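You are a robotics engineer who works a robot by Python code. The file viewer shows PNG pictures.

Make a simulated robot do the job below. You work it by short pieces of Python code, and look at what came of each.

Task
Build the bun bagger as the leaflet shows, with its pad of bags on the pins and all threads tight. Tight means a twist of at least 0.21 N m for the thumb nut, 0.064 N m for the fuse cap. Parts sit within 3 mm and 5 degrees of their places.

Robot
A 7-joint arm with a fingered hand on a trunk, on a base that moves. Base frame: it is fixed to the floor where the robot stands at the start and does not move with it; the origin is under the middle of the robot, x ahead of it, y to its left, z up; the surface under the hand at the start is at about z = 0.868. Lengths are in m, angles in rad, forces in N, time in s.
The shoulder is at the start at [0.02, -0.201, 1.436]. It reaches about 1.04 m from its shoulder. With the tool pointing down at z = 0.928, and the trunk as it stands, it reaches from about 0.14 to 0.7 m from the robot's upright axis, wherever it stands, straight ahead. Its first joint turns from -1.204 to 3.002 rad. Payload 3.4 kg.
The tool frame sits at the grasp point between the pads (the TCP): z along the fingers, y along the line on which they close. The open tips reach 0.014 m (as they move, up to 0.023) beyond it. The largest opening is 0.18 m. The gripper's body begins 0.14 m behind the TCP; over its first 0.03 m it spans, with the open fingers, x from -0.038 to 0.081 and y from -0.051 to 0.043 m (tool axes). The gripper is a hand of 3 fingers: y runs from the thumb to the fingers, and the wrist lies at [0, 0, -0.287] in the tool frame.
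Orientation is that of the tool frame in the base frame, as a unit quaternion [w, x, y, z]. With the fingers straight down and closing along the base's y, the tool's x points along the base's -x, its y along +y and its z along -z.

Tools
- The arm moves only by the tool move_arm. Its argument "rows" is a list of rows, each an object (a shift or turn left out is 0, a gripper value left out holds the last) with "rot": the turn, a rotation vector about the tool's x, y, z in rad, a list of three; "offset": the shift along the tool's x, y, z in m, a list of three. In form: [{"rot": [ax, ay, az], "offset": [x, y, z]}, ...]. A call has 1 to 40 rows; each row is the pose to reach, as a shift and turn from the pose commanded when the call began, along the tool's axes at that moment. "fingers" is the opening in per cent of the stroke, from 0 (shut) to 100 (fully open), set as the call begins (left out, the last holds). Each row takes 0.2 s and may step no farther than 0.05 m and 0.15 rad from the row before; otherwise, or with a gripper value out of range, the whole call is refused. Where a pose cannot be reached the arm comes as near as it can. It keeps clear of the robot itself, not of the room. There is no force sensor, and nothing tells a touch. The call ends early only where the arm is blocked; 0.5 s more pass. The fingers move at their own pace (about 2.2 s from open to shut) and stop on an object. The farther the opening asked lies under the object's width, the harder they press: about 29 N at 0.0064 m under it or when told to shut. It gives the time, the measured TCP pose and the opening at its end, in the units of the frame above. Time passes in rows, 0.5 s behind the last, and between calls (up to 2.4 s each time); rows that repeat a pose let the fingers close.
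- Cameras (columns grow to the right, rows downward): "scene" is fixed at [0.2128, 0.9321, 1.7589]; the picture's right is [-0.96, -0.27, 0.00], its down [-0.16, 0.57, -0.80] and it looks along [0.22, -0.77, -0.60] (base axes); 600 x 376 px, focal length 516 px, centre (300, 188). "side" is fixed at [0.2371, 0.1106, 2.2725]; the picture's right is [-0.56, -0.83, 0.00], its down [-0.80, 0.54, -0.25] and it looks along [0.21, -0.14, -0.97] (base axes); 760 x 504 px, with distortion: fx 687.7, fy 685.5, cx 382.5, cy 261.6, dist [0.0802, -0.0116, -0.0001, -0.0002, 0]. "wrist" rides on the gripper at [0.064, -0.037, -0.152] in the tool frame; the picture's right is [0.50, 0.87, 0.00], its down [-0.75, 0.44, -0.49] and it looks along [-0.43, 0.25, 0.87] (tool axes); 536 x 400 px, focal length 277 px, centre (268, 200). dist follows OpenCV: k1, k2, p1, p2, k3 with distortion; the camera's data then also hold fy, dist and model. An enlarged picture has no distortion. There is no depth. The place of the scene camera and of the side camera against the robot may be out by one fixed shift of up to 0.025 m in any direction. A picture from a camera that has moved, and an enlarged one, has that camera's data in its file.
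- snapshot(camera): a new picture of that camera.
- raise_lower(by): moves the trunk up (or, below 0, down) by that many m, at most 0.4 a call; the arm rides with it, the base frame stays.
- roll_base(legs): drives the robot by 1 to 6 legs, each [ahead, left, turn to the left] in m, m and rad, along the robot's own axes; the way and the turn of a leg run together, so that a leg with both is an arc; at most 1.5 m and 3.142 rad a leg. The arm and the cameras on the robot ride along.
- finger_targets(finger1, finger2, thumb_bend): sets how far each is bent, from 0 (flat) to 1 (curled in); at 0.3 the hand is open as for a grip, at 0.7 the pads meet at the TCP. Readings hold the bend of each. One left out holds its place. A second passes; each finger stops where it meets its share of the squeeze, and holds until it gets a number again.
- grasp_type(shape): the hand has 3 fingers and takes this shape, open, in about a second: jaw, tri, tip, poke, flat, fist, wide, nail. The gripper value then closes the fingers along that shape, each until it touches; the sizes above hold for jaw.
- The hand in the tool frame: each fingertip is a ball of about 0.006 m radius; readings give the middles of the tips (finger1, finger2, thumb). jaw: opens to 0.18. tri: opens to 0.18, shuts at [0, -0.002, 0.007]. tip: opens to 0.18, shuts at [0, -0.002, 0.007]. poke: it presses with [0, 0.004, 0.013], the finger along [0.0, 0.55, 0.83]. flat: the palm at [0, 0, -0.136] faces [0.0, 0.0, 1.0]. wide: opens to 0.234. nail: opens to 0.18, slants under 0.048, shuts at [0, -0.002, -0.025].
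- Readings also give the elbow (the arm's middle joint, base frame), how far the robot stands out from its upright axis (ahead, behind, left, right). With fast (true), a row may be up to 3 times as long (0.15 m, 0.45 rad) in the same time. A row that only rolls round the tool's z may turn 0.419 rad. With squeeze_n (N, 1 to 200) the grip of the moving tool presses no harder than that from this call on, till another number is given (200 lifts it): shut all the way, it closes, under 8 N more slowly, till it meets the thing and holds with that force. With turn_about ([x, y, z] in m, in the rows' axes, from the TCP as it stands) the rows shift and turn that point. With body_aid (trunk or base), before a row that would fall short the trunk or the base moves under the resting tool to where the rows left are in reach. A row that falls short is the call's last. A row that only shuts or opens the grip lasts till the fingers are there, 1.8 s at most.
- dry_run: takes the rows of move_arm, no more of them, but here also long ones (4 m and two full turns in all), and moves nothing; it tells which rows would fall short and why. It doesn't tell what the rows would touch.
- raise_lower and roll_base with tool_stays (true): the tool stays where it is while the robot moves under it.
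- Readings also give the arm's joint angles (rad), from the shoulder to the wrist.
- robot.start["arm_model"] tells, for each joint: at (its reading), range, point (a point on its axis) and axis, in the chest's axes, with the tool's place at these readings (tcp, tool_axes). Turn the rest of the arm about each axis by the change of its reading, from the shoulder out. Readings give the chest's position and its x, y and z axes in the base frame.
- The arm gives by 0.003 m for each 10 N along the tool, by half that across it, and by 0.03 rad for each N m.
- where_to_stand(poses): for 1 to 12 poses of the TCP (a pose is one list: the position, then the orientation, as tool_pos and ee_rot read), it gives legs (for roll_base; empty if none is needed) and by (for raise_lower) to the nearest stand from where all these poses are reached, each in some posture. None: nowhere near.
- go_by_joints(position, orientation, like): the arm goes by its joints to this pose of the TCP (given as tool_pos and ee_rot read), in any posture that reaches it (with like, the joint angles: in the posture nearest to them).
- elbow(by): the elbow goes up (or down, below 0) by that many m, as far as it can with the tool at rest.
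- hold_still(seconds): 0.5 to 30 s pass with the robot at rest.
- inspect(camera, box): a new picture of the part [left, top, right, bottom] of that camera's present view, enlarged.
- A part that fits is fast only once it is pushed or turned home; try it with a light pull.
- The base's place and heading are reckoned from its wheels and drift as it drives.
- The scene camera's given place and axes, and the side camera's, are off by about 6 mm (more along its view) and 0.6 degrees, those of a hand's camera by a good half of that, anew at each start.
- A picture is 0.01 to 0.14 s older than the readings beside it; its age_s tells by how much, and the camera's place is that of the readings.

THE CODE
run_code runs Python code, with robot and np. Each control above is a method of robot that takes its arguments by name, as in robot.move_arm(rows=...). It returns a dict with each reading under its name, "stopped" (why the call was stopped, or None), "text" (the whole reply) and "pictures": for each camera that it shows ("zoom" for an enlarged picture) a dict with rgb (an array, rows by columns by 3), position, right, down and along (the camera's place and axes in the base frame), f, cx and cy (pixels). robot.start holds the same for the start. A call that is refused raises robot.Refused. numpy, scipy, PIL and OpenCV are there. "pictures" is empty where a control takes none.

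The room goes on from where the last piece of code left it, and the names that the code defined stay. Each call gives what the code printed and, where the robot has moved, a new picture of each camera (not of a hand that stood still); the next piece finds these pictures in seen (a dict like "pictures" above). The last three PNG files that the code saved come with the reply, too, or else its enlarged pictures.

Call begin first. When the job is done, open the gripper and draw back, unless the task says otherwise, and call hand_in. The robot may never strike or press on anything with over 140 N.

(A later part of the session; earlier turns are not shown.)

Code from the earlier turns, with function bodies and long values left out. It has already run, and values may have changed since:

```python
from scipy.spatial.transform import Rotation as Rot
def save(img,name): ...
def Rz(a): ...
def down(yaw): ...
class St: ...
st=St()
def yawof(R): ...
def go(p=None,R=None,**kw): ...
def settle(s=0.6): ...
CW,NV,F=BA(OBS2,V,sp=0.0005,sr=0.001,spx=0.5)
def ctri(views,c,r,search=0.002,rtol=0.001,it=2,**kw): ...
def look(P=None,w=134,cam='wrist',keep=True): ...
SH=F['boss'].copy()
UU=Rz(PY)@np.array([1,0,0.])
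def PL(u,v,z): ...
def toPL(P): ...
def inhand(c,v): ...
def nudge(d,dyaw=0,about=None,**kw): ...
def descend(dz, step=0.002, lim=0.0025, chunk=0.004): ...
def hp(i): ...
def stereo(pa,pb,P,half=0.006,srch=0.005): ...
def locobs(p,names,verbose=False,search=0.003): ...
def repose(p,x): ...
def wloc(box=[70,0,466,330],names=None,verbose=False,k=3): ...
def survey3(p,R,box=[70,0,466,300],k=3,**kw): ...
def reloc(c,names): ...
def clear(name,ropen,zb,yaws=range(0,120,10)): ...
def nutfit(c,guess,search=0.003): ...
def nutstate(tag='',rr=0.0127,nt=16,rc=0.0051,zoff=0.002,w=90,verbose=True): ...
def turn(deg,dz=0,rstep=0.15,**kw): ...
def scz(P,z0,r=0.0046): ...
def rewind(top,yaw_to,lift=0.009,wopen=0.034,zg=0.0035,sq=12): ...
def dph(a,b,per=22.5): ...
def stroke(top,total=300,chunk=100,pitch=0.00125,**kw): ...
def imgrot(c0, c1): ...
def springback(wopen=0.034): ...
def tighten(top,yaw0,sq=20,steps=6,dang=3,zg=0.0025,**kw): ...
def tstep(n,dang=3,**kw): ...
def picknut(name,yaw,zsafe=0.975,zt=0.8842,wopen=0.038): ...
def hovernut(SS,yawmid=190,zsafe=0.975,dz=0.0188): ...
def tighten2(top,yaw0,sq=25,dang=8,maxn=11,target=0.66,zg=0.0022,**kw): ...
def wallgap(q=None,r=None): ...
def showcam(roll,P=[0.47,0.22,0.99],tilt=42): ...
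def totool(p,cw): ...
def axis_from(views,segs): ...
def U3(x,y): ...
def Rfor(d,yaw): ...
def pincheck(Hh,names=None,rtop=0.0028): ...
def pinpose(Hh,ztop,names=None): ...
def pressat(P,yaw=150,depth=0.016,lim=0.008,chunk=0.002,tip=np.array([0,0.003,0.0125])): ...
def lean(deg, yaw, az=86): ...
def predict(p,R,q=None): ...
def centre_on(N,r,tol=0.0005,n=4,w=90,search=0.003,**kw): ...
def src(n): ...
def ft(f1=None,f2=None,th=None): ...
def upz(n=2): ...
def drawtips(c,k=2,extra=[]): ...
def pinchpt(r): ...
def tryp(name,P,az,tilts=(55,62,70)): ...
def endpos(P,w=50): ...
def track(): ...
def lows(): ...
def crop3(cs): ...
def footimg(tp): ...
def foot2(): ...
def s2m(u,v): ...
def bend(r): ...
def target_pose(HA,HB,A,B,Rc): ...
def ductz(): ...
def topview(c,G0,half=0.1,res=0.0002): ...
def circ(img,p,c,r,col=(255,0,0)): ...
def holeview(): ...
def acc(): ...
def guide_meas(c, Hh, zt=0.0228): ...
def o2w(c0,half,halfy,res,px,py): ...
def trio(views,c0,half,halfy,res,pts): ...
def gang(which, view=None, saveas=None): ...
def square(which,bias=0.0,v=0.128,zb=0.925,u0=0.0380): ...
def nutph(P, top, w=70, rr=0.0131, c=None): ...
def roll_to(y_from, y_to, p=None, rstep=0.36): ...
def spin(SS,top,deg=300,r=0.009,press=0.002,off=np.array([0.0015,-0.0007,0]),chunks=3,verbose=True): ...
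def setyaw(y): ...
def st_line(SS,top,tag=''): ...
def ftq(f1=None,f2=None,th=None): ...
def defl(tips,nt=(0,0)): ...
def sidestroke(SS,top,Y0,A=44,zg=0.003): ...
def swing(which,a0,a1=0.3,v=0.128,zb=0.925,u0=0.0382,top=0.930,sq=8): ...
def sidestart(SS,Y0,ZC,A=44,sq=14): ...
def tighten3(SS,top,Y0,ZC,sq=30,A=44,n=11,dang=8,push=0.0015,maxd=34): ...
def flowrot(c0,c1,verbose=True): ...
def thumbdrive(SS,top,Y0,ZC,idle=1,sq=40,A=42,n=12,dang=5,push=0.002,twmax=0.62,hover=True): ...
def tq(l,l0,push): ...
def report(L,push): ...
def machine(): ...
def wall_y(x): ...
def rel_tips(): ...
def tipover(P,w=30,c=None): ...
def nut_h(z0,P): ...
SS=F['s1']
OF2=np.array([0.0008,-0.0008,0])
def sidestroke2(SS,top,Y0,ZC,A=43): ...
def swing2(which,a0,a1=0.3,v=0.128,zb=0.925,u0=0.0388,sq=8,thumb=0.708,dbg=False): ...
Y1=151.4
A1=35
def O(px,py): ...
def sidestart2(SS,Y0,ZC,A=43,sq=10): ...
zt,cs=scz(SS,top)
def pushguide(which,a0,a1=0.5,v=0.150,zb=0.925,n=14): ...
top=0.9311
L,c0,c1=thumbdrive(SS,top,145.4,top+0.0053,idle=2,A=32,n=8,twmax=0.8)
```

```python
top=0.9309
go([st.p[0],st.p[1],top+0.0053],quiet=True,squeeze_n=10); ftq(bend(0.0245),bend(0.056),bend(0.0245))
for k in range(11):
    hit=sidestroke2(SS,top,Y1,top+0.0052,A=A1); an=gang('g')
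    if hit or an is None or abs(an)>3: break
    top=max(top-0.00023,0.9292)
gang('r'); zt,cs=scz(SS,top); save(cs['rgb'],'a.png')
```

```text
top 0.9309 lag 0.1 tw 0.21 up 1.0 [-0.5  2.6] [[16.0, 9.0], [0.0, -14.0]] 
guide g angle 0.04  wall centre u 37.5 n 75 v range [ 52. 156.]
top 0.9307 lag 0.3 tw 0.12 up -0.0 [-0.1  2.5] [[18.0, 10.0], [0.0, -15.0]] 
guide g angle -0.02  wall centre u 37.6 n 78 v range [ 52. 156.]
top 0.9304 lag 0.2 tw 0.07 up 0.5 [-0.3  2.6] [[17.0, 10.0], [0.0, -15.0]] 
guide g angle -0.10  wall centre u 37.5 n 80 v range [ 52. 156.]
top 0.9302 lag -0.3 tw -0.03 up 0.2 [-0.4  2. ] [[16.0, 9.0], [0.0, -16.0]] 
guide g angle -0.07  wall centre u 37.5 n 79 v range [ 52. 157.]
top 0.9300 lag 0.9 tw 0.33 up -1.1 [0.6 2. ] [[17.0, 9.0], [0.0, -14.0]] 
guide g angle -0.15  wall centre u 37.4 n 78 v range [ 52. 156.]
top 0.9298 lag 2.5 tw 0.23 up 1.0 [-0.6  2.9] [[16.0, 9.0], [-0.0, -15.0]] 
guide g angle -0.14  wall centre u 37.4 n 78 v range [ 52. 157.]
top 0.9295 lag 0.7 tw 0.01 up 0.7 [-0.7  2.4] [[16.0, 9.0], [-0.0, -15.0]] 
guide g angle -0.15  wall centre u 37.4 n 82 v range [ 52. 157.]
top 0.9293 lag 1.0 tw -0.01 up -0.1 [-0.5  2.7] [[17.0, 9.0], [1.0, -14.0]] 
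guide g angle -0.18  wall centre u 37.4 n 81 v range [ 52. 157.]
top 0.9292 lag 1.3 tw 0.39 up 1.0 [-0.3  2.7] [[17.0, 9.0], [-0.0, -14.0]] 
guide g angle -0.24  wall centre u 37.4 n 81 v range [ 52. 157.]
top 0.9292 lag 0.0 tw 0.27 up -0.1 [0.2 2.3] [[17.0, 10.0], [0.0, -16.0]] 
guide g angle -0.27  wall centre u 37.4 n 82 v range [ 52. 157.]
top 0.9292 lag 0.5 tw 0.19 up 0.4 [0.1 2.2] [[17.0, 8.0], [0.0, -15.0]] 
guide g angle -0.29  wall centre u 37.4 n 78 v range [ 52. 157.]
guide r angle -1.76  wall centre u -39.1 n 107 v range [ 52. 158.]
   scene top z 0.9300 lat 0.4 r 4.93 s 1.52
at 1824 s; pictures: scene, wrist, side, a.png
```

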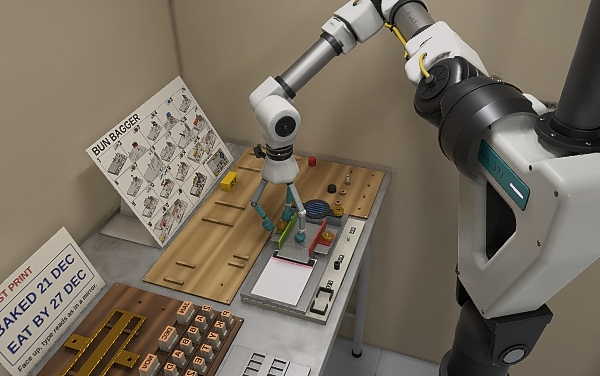

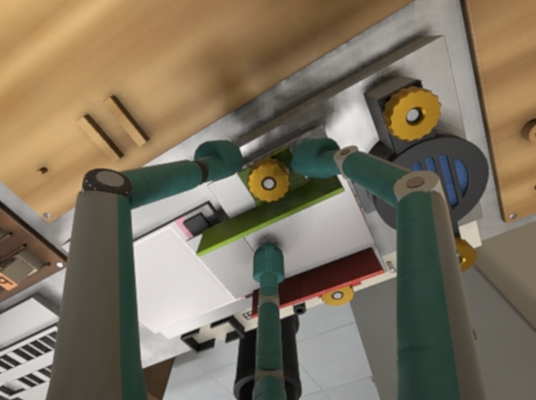

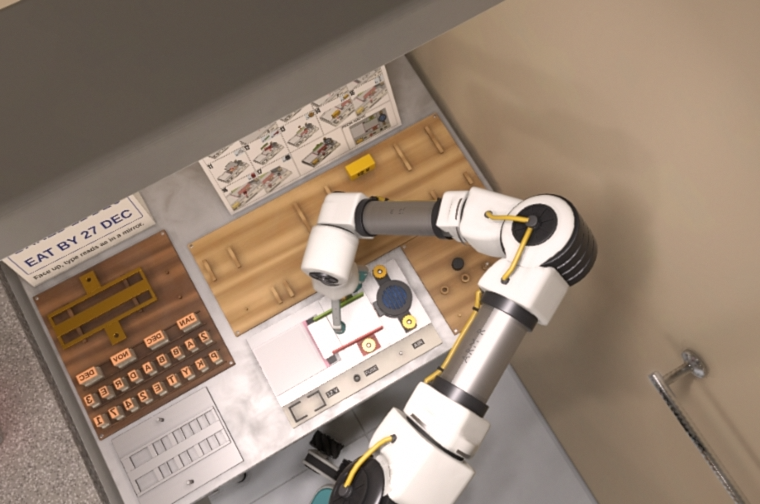

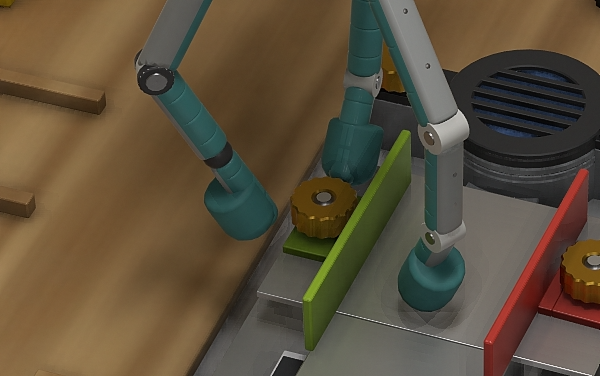

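```python
def sidestroke2(SS,top,Y0,ZC,A=43):
    setyaw(Y0+A); go([SS[0]-OF2[0],SS[1]-OF2[1],ZC],quiet=True)
    ftq(bend(0.010),None,bend(0.010))
    turn(2*A-12,-0.0002,rstep=0.2); a=nutph(SS,top,w=70)[0]
    turn(12,rstep=0.2); b,_,n1,c=nutph(SS,top,w=70); tips=np.array(st.r['fingertips'])*1000
    tw=np.degrees(Rot.from_matrix(c['tR']@st.R.T).as_rotvec()[2]); moved=(a-b+5)%22.5-5; nt=c['tR'].T@(n1-c['tp'])*1000
    print('top %.4f moved %.1f of 12, tw %.2f up %.1f'%(top,moved,tw,(c['tp'][2]-st.p[2])*1000),np.round(nt[:2],1),np.round(tips[[0,2],:2]).tolist(),st.r['stopped'] or '')
    ftq(bend(0.0245),None,bend(0.0245))
    return moved<7 or st.r['stopped']
top=0.9292
for k in range(5):
    hit=sidestroke2(SS,top,Y1,top+0.0052,A=A1); an=gang('g')
    if hit or an is None or abs(an)>3: break
a=look(F['s1'],25,'scene')['rgb']; b=look(F['s2'],25,'scene')['rgb']; save(np.hstack([a,b]),'a.png')
```

```text
top 0.9292 moved 8.4 of 12, tw 0.21 up 0.0 [1.2 3. ] [[18.0, 7.0], [-0.0, -15.0]] 
guide g angle -0.38  wall centre u 37.3 n 80 v range [ 52. 158.]
top 0.9292 moved 1.1 of 12, tw 0.29 up -0.1 [0.2 4.4] [[18.0, -2.0], [0.0, -13.0]] 
guide g angle -0.40  wall centre u 37.3 n 79 v range [ 52. 157.]
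at 1838 s; pictures: scene, wrist, side, a.png
```

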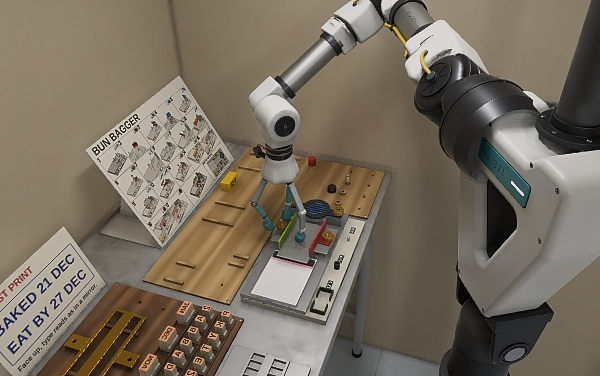

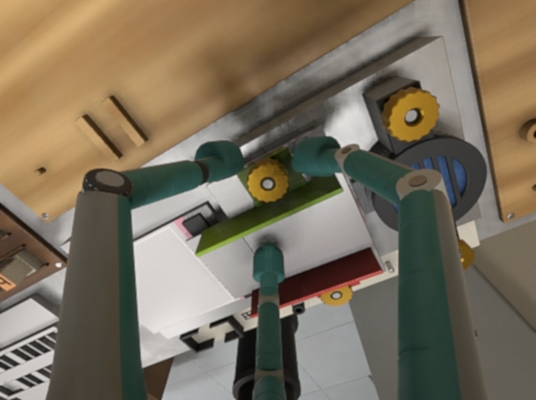

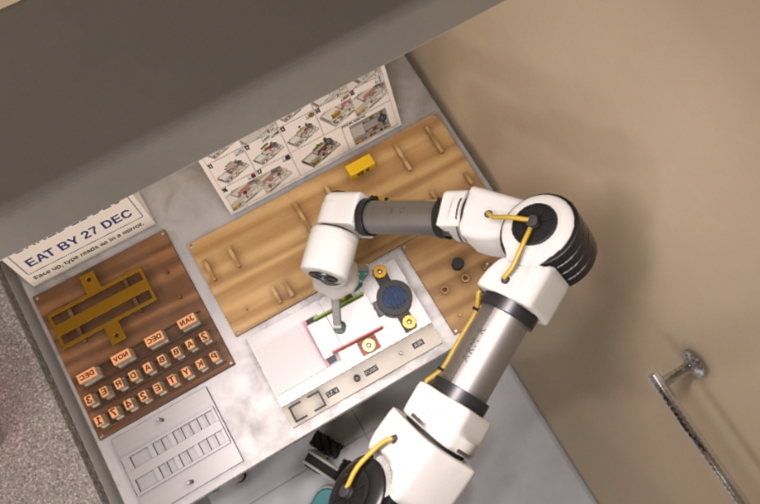

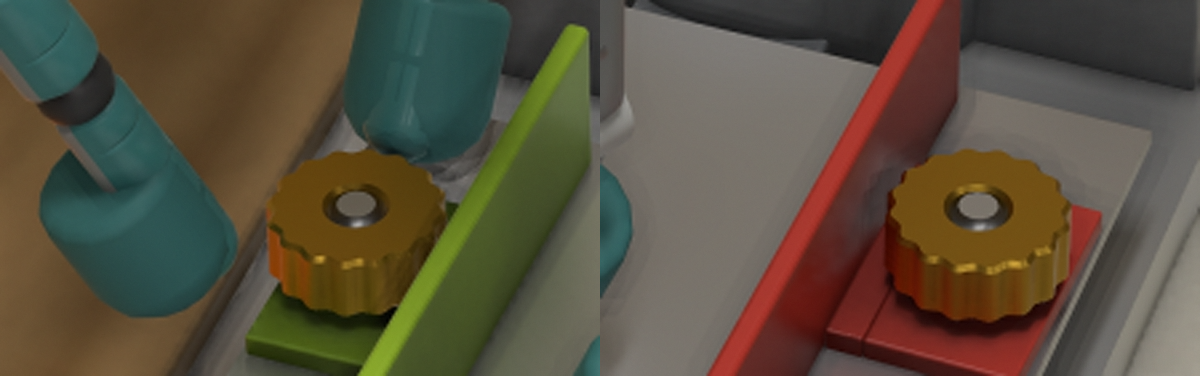

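```python
ZC=0.9343
L,c0,c1=thumbdrive(SS,top,145.4,ZC,idle=2,A=34,n=12,twmax=0.9)
report(L,0.002); gang('g')
```

```text
open yaw 179 ph 8.6(6) tw -0.24 nut in hand [ 0.6 -0. ] up 1.0 [[25.0, 14.0], [-49.0, 30.0], [0.0, -25.0]] 
shut yaw 179 ph 8.0(5) tw -0.10 nut in hand [1.3 4.8] up 1.3 [[25.0, 14.0], [-49.0, 30.0], [0.0, -11.0]] 
     yaw 174 ph 8.2(6) tw 0.30 nut in hand [2.1 4.6] up 1.3 [[25.0, 14.0], [-49.0, 30.0], [-0.0, -13.0]] 
     yaw 169 ph 8.7(7) tw 0.21 nut in hand [1.7 4.4] up 1.2 [[25.0, 14.0], [-49.0, 30.0], [-0.0, -13.0]] 
     yaw 164 ph 8.4(8) tw 0.27 nut in hand [2.1 4.5] up 2.1 [[25.0, 14.0], [-49.0, 30.0], [-0.0, -13.0]] 
     yaw 159 ph 8.3(9) tw 0.11 nut in hand [2.6 4.5] up 1.6 [[25.0, 14.0], [-49.0, 30.0], [-0.0, -13.0]] 
     yaw 154 ph 8.1(9) tw 0.18 nut in hand [3.6 4.2] up 1.3 [[25.0, 14.0], [-49.0, 30.0], [-0.0, -13.0]] 
     yaw 149 ph 7.5(9) tw 0.29 nut in hand [3.4 4.6] up 3.0 [[25.0, 14.0], [-49.0, 30.0], [-0.0, -13.0]] 
     yaw 144 ph 7.6(10) tw 0.18 nut in hand [5.2 3.9] up 1.0 [[25.0, 14.0], [-49.0, 30.0], [-1.0, -12.0]] 
     yaw 139 ph 7.2(8) tw 0.43 nut in hand [5.7 3.9] up 1.3 [[25.0, 14.0], [-49.0, 30.0], [-1.0, -12.0]] 
     yaw 134 ph 7.5(9) tw 0.37 nut in hand [6.5 3.8] up 1.9 [[25.0, 14.0], [-49.0, 30.0], [-1.0, -12.0]] 
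     yaw 129 ph 3.9(6) tw 0.39 nut in hand [7.1 4.1] up 0.6 [[25.0, 14.0], [-49.0, 30.0], [-1.0, -12.0]] 
     yaw 124 ph 5.1(8) tw 0.51 nut in hand [7.4 3.3] up 1.6 [[25.0, 14.0], [-49.0, 30.0], [-1.0, -12.0]] 
     yaw 119 ph 3.9(9) tw 0.62 nut in hand [8.2 3.2] up 1.6 [[25.0, 14.0], [-49.0, 30.0], [-1.0, -12.0]] 
flow: n 51 inl 37 floor 2 shift [ -1.64 -10.85   0.03] rot deg [-0.472 -0.155 -0.795] => torque 0.46 N m
open yaw 119 ph 4.3(7) tw 0.21 nut in hand [ 0.9 -0.2] up -0.3 [[25.0, 14.0], [-49.0, 30.0], [-0.0, -29.0]] 
turned 0.6  T -0.00 Fx 3 Fy 46  tw -0.08
turned 0.3  T 0.03 Fx 9 Fy 45  tw 0.32
turned -0.1  T 0.01 Fx 6 Fy 44  tw 0.22
turned 0.2  T 0.03 Fx 9 Fy 44  tw 0.29
turned 0.2  T 0.06 Fx 12 Fy 44  tw 0.13
turned 0.4  T 0.11 Fx 19 Fy 42  tw 0.19
turned 1.1  T 0.10 Fx 18 Fy 44  tw 0.31
turned 1.0  T 0.18 Fx 30 Fy 40  tw 0.20
turned 1.3  T 0.20 Fx 33 Fy 40  tw 0.45
turned 1.0  T 0.24 Fx 38 Fy 39  tw 0.38
turned 4.7  T 0.25 Fx 42 Fy 42  tw 0.41
turned 3.5  T 0.28 Fx 44 Fy 36  tw 0.52
turned 4.7  T 0.32 Fx 49 Fy 36  tw 0.63
end: nut turned 4.3
guide g angle -0.45  wall centre u 37.3 n 81 v range [ 52. 157.]
at 1858 s; pictures: scene, wrist, side, 4941_zoom.png, 4943_zoom.png, 4944_zoom.png
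```

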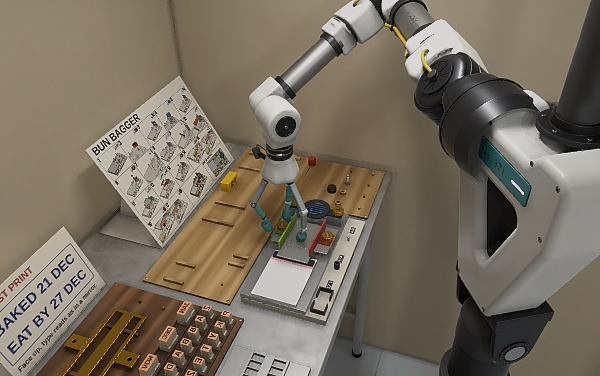

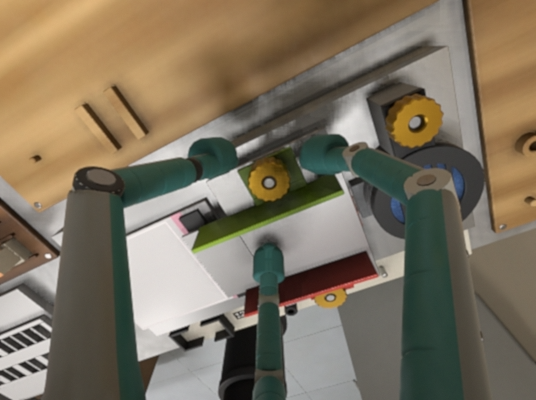

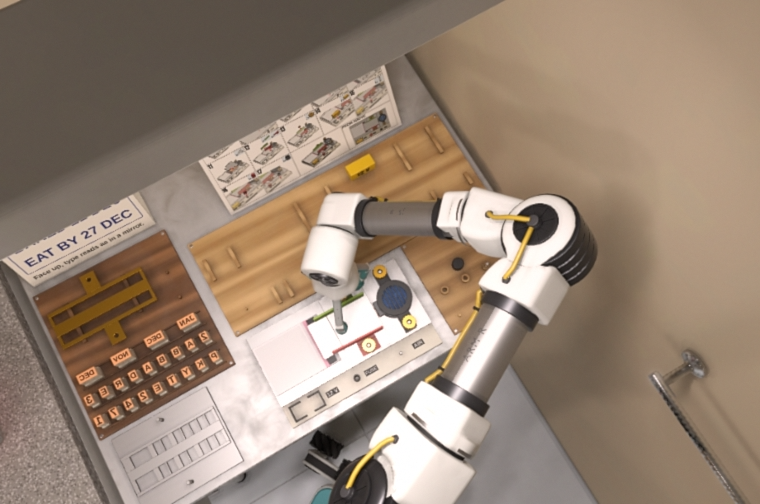

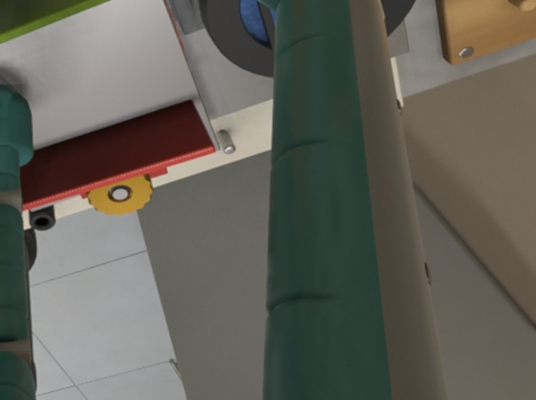

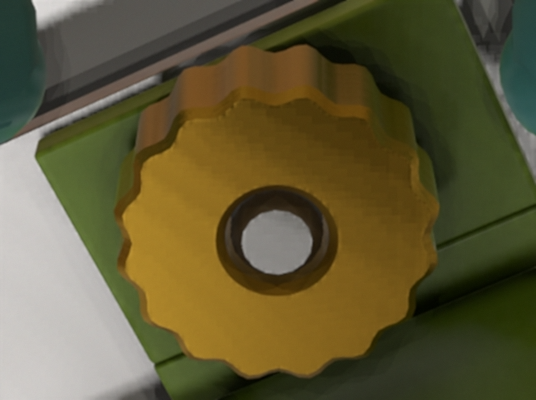

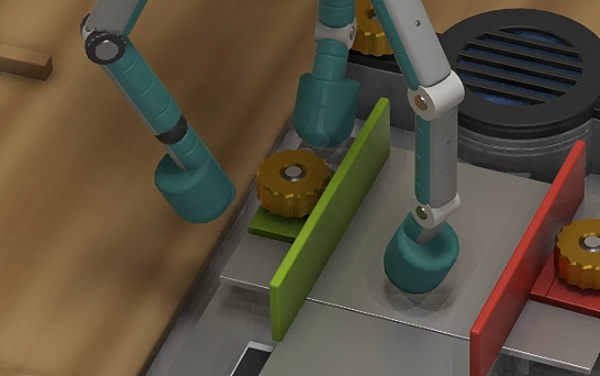

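```python
def thumbdrive2(SS,top,y_start,ZC,idle=1,sq=40,n=9,dang=5,push=0.002,dxs=(0.0015,0.003,0.004),Tmax=0.45,hover=True,Ridle=0.058,Rother=0.029):
    P=np.array([SS[0]-OF2[0],SS[1]-OF2[1],ZC])
    if hover:
        go([st.p[0],st.p[1],0.965],step=0.008,quiet=True); y0=yawof(st.R)%360; go([P[0],P[1],0.965],quiet=True,squeeze_n=sq)
        if abs(y_start-y0)>0.1: roll_to(y0,y_start)
        ftq(bend(Ridle if idle==1 else Rother),bend(Rother if idle==1 else Ridle),bend(0.0245)); go(P,step=0.005,quiet=True)
    else: setyaw(y_start); go(P,quiet=True,squeeze_n=sq)
    settle(0.5)
    def rd():
        ph,a,n1,c=nutph2(SS,top); return dict(ph=ph,nt=c['tR'].T@(n1-c['tp'])*1000,tips=np.array(st.r['fingertips'])*1000,tw=np.degrees(Rot.from_matrix(c['tR']@st.R.T).as_rotvec()[2]),c=c)
    l0=rd(); last=l0; tot=0
    ftq(None,None,bend(0.004)); Ts=[]
    for dx,da in [(0,0)]+[(d,0) for d in dxs]+[(dxs[-1],dang)]*n:
        Rn=Rz(-da)@st.R; go(P+Rn@np.array([dx,push,0]),Rn,rstep=0.05,step=0.001,quiet=True); l=rd()
        tot+=-((l['ph']-last['ph']+14)%22.5-14); last=l
        d=(l['nt']-l0['nt'])[:2]; Fx=(d[0]+dx*1000)/0.16; Fy=(d[1]+push*1000)/0.16
        u=l['tips'][2][:2]-l['nt'][:2]; u=u/np.linalg.norm(u)*13.2; T=(u[0]*Fy-u[1]*Fx)/1000; Ts.append(T)
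        print(' yaw %.0f dx %.1f turned %.1f T %.2f Fx %.0f Fy %.0f tw %.2f'%(yawof(st.R)%360,dx*1000,tot,T,Fx,Fy,l['tw']-l0['tw']),np.round(l['nt'][:2],1),np.round(l['tips'][2]))
        if T>Tmax or st.r['stopped'] or np.hypot(Fx,Fy)>68: break
    go(P+st.R@np.array([0.001,0,0]),step=0.001,quiet=True) if False else None
    go(P+st.R@np.array([max(0,dx-0.0025),0.001,0]),step=0.001,quiet=True)
    ftq(None,None,bend(0.027)); go(P,quiet=True); l=rd(); tot+=-((l['ph']-last['ph']+11)%22.5-11); print(' end: turned %.1f'%tot,np.round(l0['nt'][:2],1),np.round(l['nt'][:2],1)); return tot,max(Ts)
def nutph2(P,top):
    ph,a,n1,c=nutph(P,top); return ph,a,n1,c
thumbdrive2(SS,top,175,ZC,idle=2,hover=False); gang('g')
```

```text
yaw 175 dx 0.0 turned 0.5 T -0.02 Fx 1 Fy 41 tw 0.23 [0.7 4.6] [ -0. -13.   9.]
 yaw 175 dx 1.5 turned 0.2 T 0.11 Fx 7 Fy 38 tw 0.27 [0.2 4.1] [  1. -14.   9.]
 yaw 175 dx 3.0 turned 0.4 T 0.14 Fx 6 Fy 35 tw 0.18 [-1.4  3.7] [  1. -14.   9.]
 yaw 175 dx 4.0 turned 0.4 T 0.22 Fx 12 Fy 35 tw 0.16 [-1.6  3.6] [  1. -14.   9.]
 yaw 170 dx 4.0 turned 0.4 T 0.18 Fx 9 Fy 35 tw 0.27 [-2.   3.6] [  0. -14.   9.]
 yaw 165 dx 4.0 turned 0.8 T 0.21 Fx 12 Fy 34 tw 0.59 [-1.5  3.6] [  0. -14.   9.]
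 yaw 160 dx 4.0 turned 0.6 T 0.22 Fx 13 Fy 36 tw 0.40 [-1.4  3.9] [  0. -14.   9.]
 yaw 155 dx 4.0 turned 0.5 T 0.22 Fx 15 Fy 36 tw 0.54 [-1.1  3.9] [ -0. -14.   9.]
 yaw 150 dx 4.0 turned 0.7 T 0.31 Fx 24 Fy 34 tw 0.59 [0.4 3.5] [ -0. -14.   9.]
 yaw 145 dx 4.0 turned 0.9 T 0.34 Fx 28 Fy 34 tw 0.55 [1.  3.4] [ -0. -14.   9.]
 yaw 140 dx 4.0 turned 1.1 T 0.40 Fx 35 Fy 32 tw 0.56 [2.1 3.2] [ -0. -14.   9.]
 yaw 135 dx 4.0 turned 2.4 T 0.17 Fx 10 Fy 32 tw 0.34 [-1.9  3.2] [ -0. -14.   9.]
 yaw 130 dx 4.0 turned 2.4 T 0.22 Fx 15 Fy 34 tw 0.57 [-1.1  3.6] [ -0. -14.   9.]
 end: turned 1.9 [0.5 0.1] [ 1.1 -0. ]
guide g angle -0.43  wall centre u 37.3 n 76 v range [ 52. 157.]
at 1873 s; pictures: scene, wrist, side, 4976_zoom.png, 4980_zoom.png, 4981_zoom.png
```

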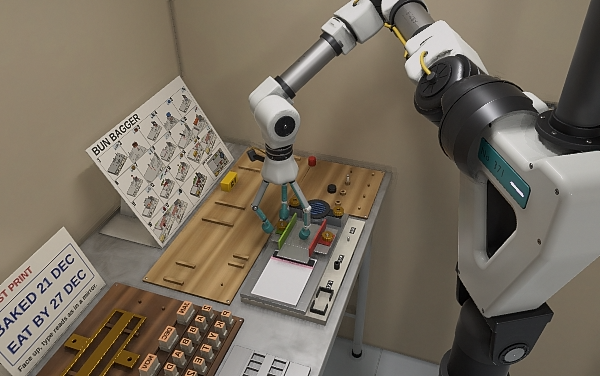

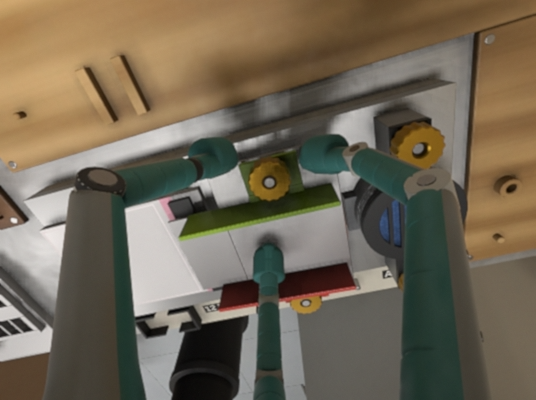

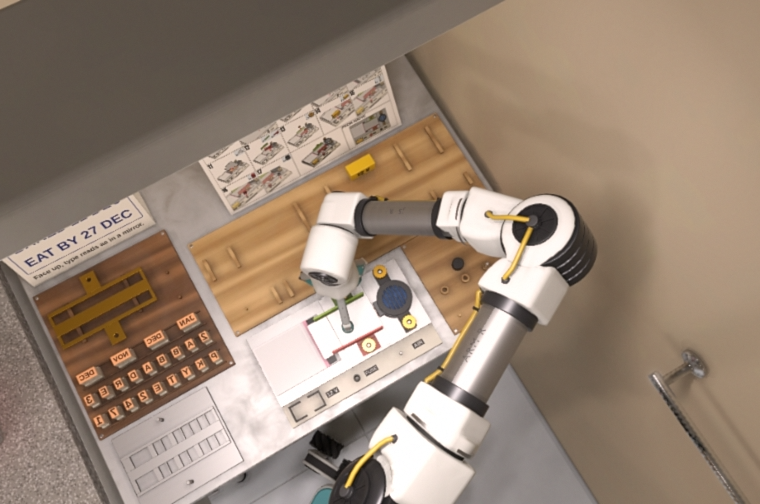

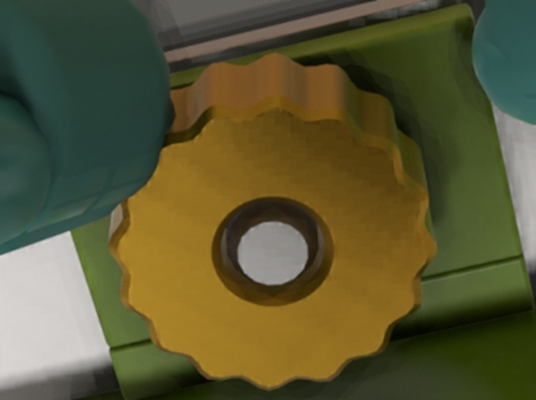

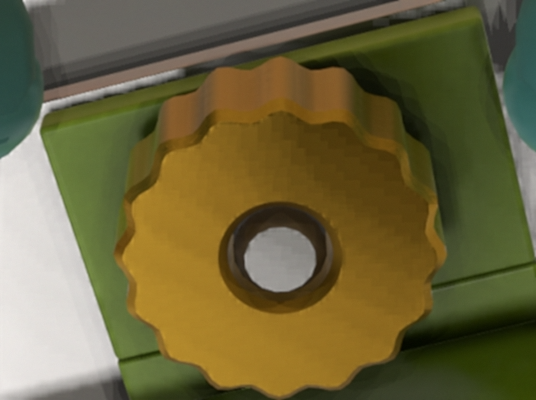

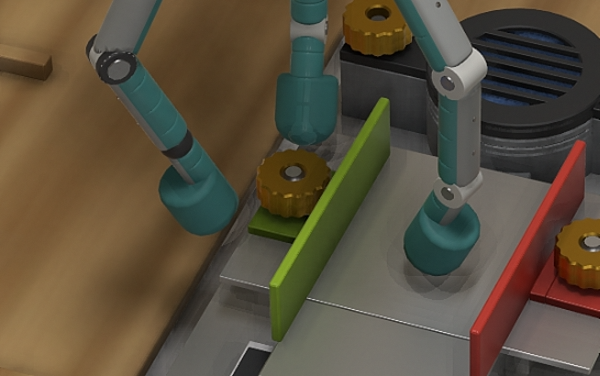

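```python
SS=F['s2']; OF2=np.array([0.0012,-0.0007,0])
go(st.p+[0,0,0.035],step=0.008,quiet=True)
r=thumbdrive2(SS,top,245,ZC,idle=1,dxs=(0.0015,0.003),n=10); gang('r')
```

```text
yaw 245 dx 0.0 turned 0.3 T -0.04 Fx -2 Fy 42 tw -0.08 [0.4 5. ] [ -0. -12.   9.]
 yaw 245 dx 1.5 turned 0.4 T 0.06 Fx 5 Fy 41 tw -0.12 [-0.1  4.8] [ -0. -12.   9.]
 yaw 245 dx 3.0 turned -0.1 T 0.11 Fx 5 Fy 40 tw 0.03 [-1.5  4.8] [ -0. -12.   9.]
 yaw 240 dx 3.0 turned 0.3 T 0.17 Fx 12 Fy 40 tw 0.45 [-0.4  4.8] [ -0. -12.   9.]
 yaw 235 dx 3.0 turned -0.7 T 0.22 Fx 18 Fy 40 tw 0.34 [0.6 4.8] [ -0. -12.   9.]
 yaw 230 dx 3.0 turned -0.5 T 0.27 Fx 25 Fy 37 tw 0.33 [1.7 4.2] [ -0. -12.   9.]
 yaw 225 dx 3.0 turned -0.3 T 0.34 Fx 31 Fy 37 tw 0.43 [2.6 4.2] [  0. -13.   9.]
 yaw 220 dx 3.0 turned -0.7 T 0.34 Fx 32 Fy 40 tw 0.66 [2.7 4.7] [  0. -12.  10.]
 yaw 215 dx 3.0 turned -0.8 T 0.19 Fx 13 Fy 38 tw 0.27 [-0.2  4.4] [  0. -12.  10.]
 yaw 210 dx 3.0 turned -1.0 T 0.22 Fx 17 Fy 39 tw 0.43 [0.4 4.6] [  0. -12.  10.]
 yaw 205 dx 3.0 turned -0.1 T 0.26 Fx 22 Fy 39 tw 0.33 [1.2 4.5] [  0. -13.   9.]
 yaw 200 dx 3.0 turned -1.5 T 0.30 Fx 26 Fy 38 tw 0.23 [1.9 4.5] [  0. -12.   9.]
 yaw 195 dx 3.0 turned -0.9 T 0.33 Fx 32 Fy 39 tw 0.64 [2.8 4.6] [ -0. -13.   9.]
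 end: turned 0.1 [0.7 0.3] [ 0.2 -0.2]
guide r angle -1.95  wall centre u -39.2 n 106 v range [ 52. 157.]
at 1895 s; pictures: scene, wrist, side, 5017_zoom.png, 5021_zoom.png, 5022_zoom.png
```

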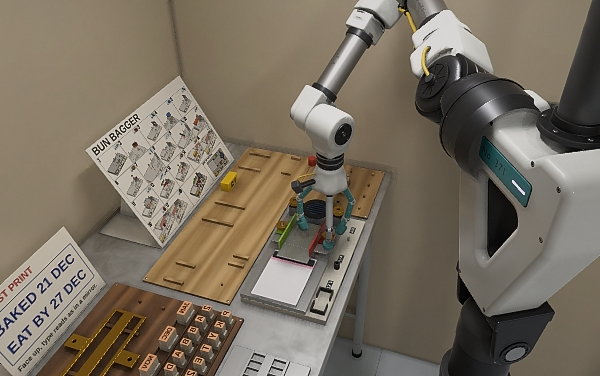

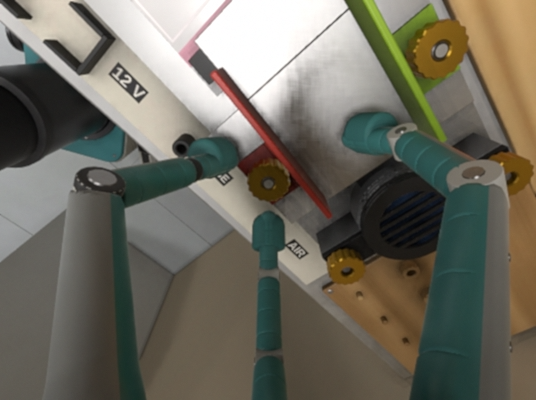

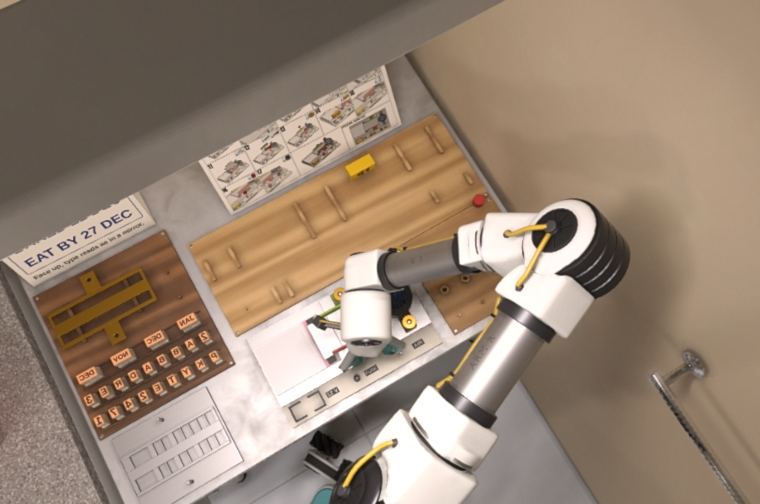

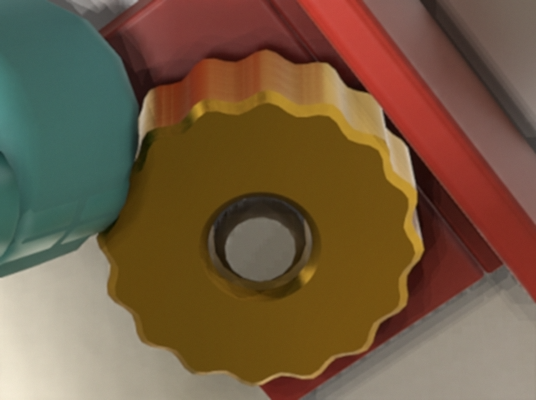

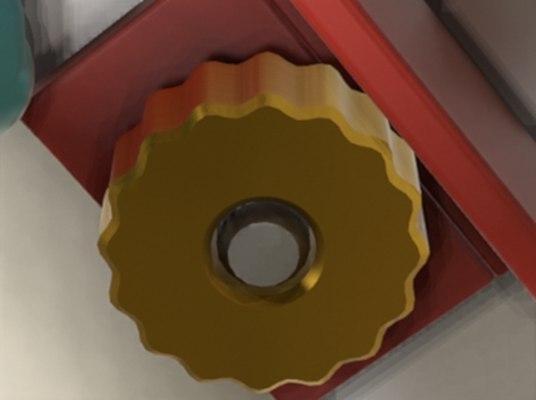

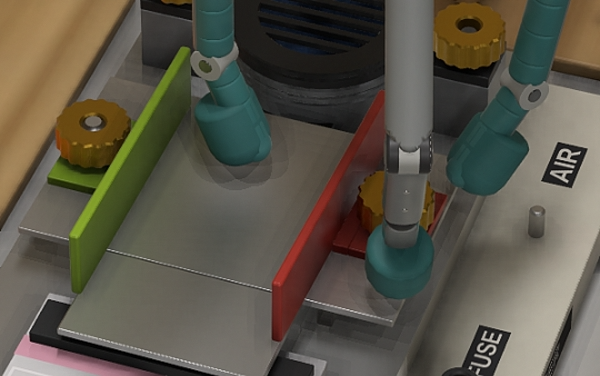

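```python
def thumbdrive2(SS,top,y_start,ZC,idle=1,sq=40,n=9,dang=5,push=0.002,dxs=(0.0015,0.003,0.004),Tmax=0.45,Fmax=68,hover=True,Ridle=0.058,Rother=0.029,maxturn=45):
    P=np.array([SS[0]-OF2[0],SS[1]-OF2[1],ZC])
    if hover:
        go([st.p[0],st.p[1],max(0.965,ZC+0.025)],step=0.008,quiet=True); y0=yawof(st.R)%360; go([P[0],P[1],st.p[2]],quiet=True,squeeze_n=sq)
        if abs(y_start-y0)>0.1: roll_to(y0,y_start)
        ftq(bend(Ridle if idle==1 else Rother),bend(Rother if idle==1 else Ridle),bend(0.0245)); go(P,step=0.005,quiet=True)
    else: setyaw(y_start); go(P,quiet=True,squeeze_n=sq)
    settle(0.5)
    def rd():
        ph,a,n1,c=nutph(SS,top); return dict(ph=ph,nt=c['tR'].T@(n1-c['tp'])*1000,tips=np.array(st.r['fingertips'])*1000,tw=np.degrees(Rot.from_matrix(c['tR']@st.R.T).as_rotvec()[2]),c=c)
    l0=rd(); last=l0; tot=0
    ftq(None,None,bend(0.004)); Ts=[]
    for dx,da in [(0,0)]+[(d,0) for d in dxs]+[(dxs[-1],dang)]*n:
        Rn=Rz(-da)@st.R; go(P+Rn@np.array([dx,push,0]),Rn,rstep=0.05,step=0.001,quiet=True); l=rd()
        tot+=-((l['ph']-last['ph']+14)%22.5-14); last=l
        d=(l['nt']-l0['nt'])[:2]; Fx=(d[0]+dx*1000)/0.16; Fy=(d[1]+push*1000)/0.16
        u=l['tips'][2][:2]-l['nt'][:2]; u=u/np.linalg.norm(u)*13.2; T=(u[0]*Fy-u[1]*Fx)/1000; Ts.append(T)
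        print(' yaw %.0f dx %.1f turned %.1f T %.2f Fx %.0f Fy %.0f tw %.2f'%(yawof(st.R)%360,dx*1000,tot,T,Fx,Fy,l['tw']-l0['tw']),np.round(l['nt'][:2],1),np.round(l['tips'][2]))
        if T>Tmax or st.r['stopped'] or np.hypot(Fx,Fy)>Fmax or tot>maxturn: break
    go(P+st.R@np.array([max(0,dx-0.0035),0.001,0]),step=0.001,quiet=True)
    ftq(None,None,bend(0.027)); go(P,quiet=True); l=rd(); tot+=-((l['ph']-last['ph']+11)%22.5-11); print(' end: turned %.1f'%tot,np.round(l0['nt'][:2],1),np.round(l['nt'][:2],1)); return tot,max(Ts)
SS=F['s1']; OF2=np.array([0.0010,-0.0008,0])
r=thumbdrive2(SS,top,175,ZC,idle=2,sq=60,push=0.005,dxs=(0.002,0.004),n=11,Tmax=0.58,Fmax=85); gang('g')
```

```text
yaw 175 dx 0.0 turned -0.1 T 0.07 Fx 5 Fy 46 tw 0.11 [0.2 3.2] [  0. -14.  10.]
 yaw 175 dx 2.0 turned -0.3 T 0.22 Fx 17 Fy 43 tw 0.22 [0.1 2.7] [  0. -16.  10.]
 yaw 175 dx 4.0 turned -0.4 T 0.26 Fx 14 Fy 44 tw 0.16 [-2.2  2.8] [ -0. -14.   9.]
 yaw 170 dx 4.0 turned 0.4 T 0.22 Fx 10 Fy 44 tw 0.02 [-3.   2.8] [ -0. -14.   9.]
 yaw 165 dx 4.0 turned -0.1 T 0.29 Fx 19 Fy 42 tw -0.06 [-1.6  2.5] [ -0. -14.   9.]
 yaw 160 dx 4.0 turned 0.4 T 0.33 Fx 23 Fy 42 tw 0.09 [-0.9  2.5] [  0. -16.  11.]
 yaw 155 dx 4.0 turned 0.3 T 0.34 Fx 23 Fy 44 tw 0.20 [-0.8  2.8] [  0. -16.  11.]
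 yaw 150 dx 4.0 turned 0.1 T 0.40 Fx 30 Fy 44 tw 0.26 [0.3 2.8] [  0. -16.  11.]
 yaw 145 dx 4.0 turned 0.0 T 0.49 Fx 42 Fy 39 tw 0.06 [2.1 2. ] [  0. -16.  11.]
 yaw 140 dx 4.0 turned 0.4 T 0.50 Fx 43 Fy 40 tw 0.37 [2.4 2.2] [  0. -16.  11.]
 yaw 135 dx 4.0 turned 2.4 T 0.50 Fx 43 Fy 43 tw 0.31 [2.3 2.7] [  0. -16.  11.]
 yaw 130 dx 4.0 turned 5.1 T 0.54 Fx 48 Fy 39 tw 0.27 [3.1 2.1] [  0. -16.  11.]
 yaw 125 dx 4.0 turned 8.1 T 0.56 Fx 50 Fy 38 tw 0.33 [3.4 1.9] [  0. -16.  11.]
 yaw 120 dx 4.0 turned 8.4 T 0.60 Fx 55 Fy 38 tw 0.44 [4.3 1.9] [  0. -16.  11.]
 end: turned 7.7 [-0.6  0.8] [ 0.9 -0.2]
guide g angle -0.51  wall centre u 37.3 n 81 v range [ 52. 157.]
at 1918 s; pictures: scene, wrist, side, 5059_zoom.png, 5063_zoom.png, 5064_zoom.png
```

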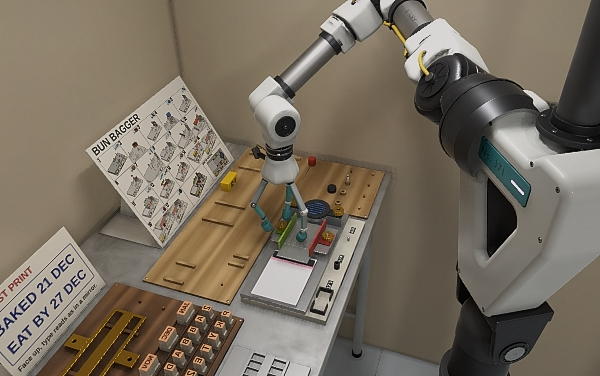

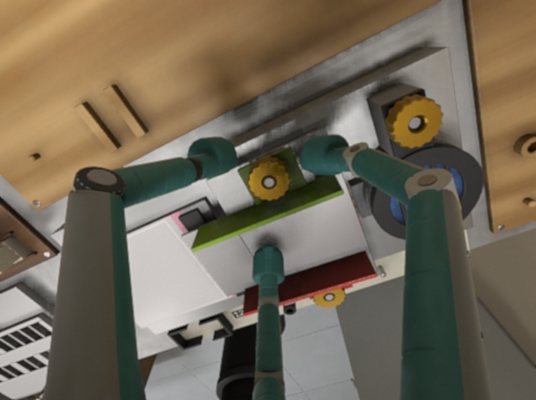

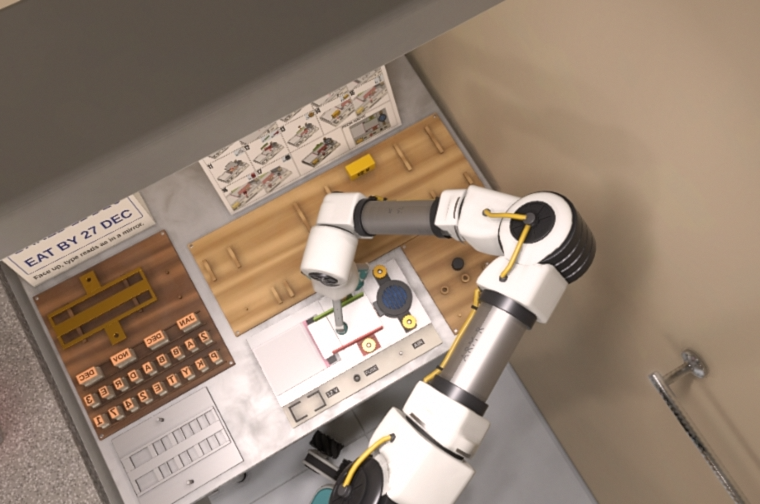

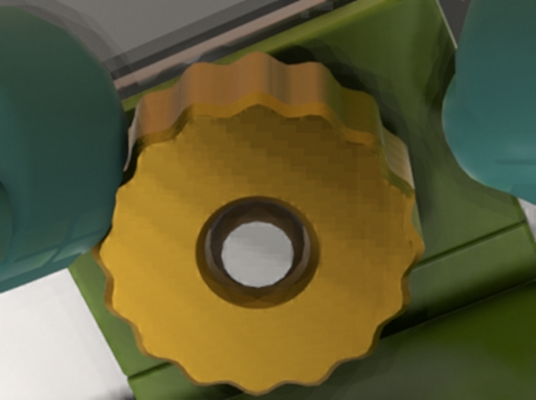

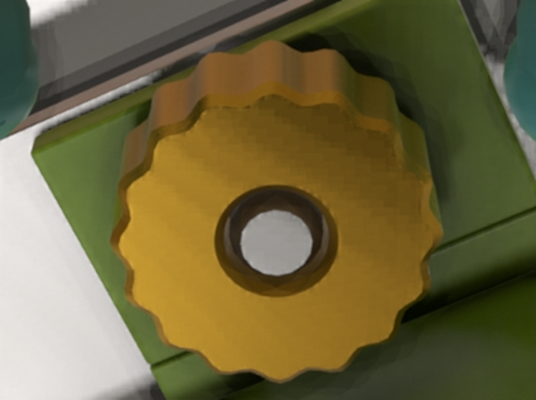

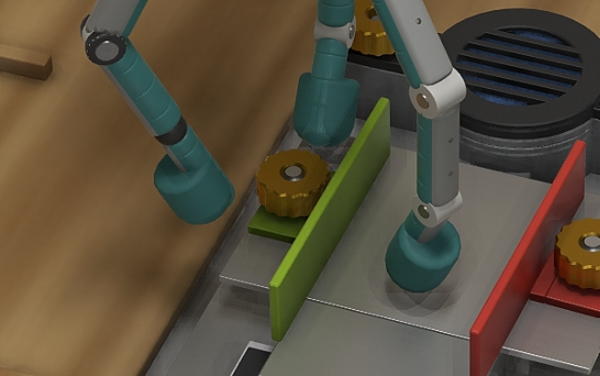

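```python
SS=F['s2']; OF2=np.array([0.0012,-0.0007,0])
r=thumbdrive2(SS,top,245,ZC,idle=1,sq=60,push=0.005,dxs=(0.002,0.004),n=10,Tmax=0.52,Fmax=80,maxturn=25); gang('r')
go(st.p+[0,0,0.035],step=0.008,quiet=True); go([0.47,-0.06,0.99],quiet=True,fingers=50); settle(0.6)
c=wloc(names=['FUSE','AIR','air','V12','s1','s2'],box=[0,0,536,330]); gang('g'); gang('r')
for k,P in (('s3',F['s3']),('s4',2*SH3-F['s3'] if 'SH3' in globals() else np.array([0.4093,-0.0668,0.9332]))):
    cs=look(P,40,'scene'); X,_=ctri([c,cs],P+[0,0,0.0036],0.0131,0.003,0.0005); F['n'+k]=X
cs=look([SH[0],SH[1],0.925],60,'scene'); X,r_=ctri([c,cs],np.array([SH[0],SH[1],0.925]),0.0335,0.004,0.002); save(cs['rgb'],'a.png'); save(c['rgb'],'b.png')
```

```text
yaw 245 dx 0.0 turned 0.2 T -0.01 Fx -3 Fy 53 tw 0.04 [-0.8  4.2] [  0. -13.  10.]
 yaw 245 dx 2.0 turned 0.2 T 0.17 Fx 11 Fy 46 tw -0.14 [-0.5  3.1] [  0. -13.  10.]
 yaw 245 dx 4.0 turned -0.7 T 0.27 Fx 15 Fy 49 tw 0.09 [-2.   3.7] [  0. -13.  10.]
 yaw 240 dx 4.0 turned -0.5 T 0.30 Fx 19 Fy 49 tw 0.37 [-1.2  3.6] [  0. -13.  10.]
 yaw 235 dx 4.0 turned -0.2 T 0.36 Fx 29 Fy 49 tw 0.48 [0.3 3.7] [ -0. -15.  10.]
 yaw 230 dx 4.0 turned -0.4 T 0.35 Fx 27 Fy 50 tw 0.56 [0.1 3.7] [ -0. -15.  10.]
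 yaw 225 dx 4.0 turned -0.2 T 0.40 Fx 35 Fy 50 tw 0.36 [1.2 3.8] [ -0. -15.  10.]
 yaw 220 dx 4.0 turned -0.4 T 0.29 Fx 20 Fy 46 tw 0.57 [-1.1  3.2] [ -0. -15.  10.]
 yaw 215 dx 4.0 turned -1.0 T 0.29 Fx 20 Fy 46 tw 0.21 [-1.2  3.1] [ -0. -15.  10.]
 yaw 210 dx 4.0 turned -0.6 T 0.35 Fx 28 Fy 44 tw 0.45 [0.2 2.9] [ -0. -15.  10.]
 yaw 205 dx 4.0 turned 0.1 T 0.42 Fx 36 Fy 44 tw 0.61 [1.5 2.9] [ -0. -15.  10.]
 yaw 200 dx 4.0 turned -0.0 T 0.47 Fx 44 Fy 44 tw 0.64 [2.7 2.8] [ -0. -15.  10.]
 yaw 195 dx 4.0 turned -0.6 T 0.49 Fx 46 Fy 44 tw 0.50 [3.1 2.8] [ -0. -15.  10.]
 end: turned -0.0 [-0.3  0.8] [1.6 0.4]
guide r angle -1.95  wall centre u -39.2 n 107 v range [ 52. 158.]
loc [0.12 0.47 1.01] [-0.01  0.01  0.04] ['air', 'V12', 's1', 's2'] | true tool - cmd [-0.06  0.44  0.24] [-0.13 -0.05 -0.03]
guide g angle -0.28  wall centre u 37.5 n 85 v range [ 52. 158.]
guide r angle -1.83  wall centre u -39.0 n 106 v range [ 52. 157.]
[ 0.5243 -0.0753  0.9376] r [13.24, 13.5] [[0.2, -0.4], [0.6, -0.1]]
[ 0.4093 -0.067   0.9366] r [13.35, 13.56] [[-0.1, 1.0], [-1.4, 1.2]]
[ 0.4671 -0.0716  0.9267] r [35.38, 35.94] [[0.1, -0.4], [0.4, -0.2]]
at 1944 s; pictures: scene, wrist, side, a.png, b.png
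```

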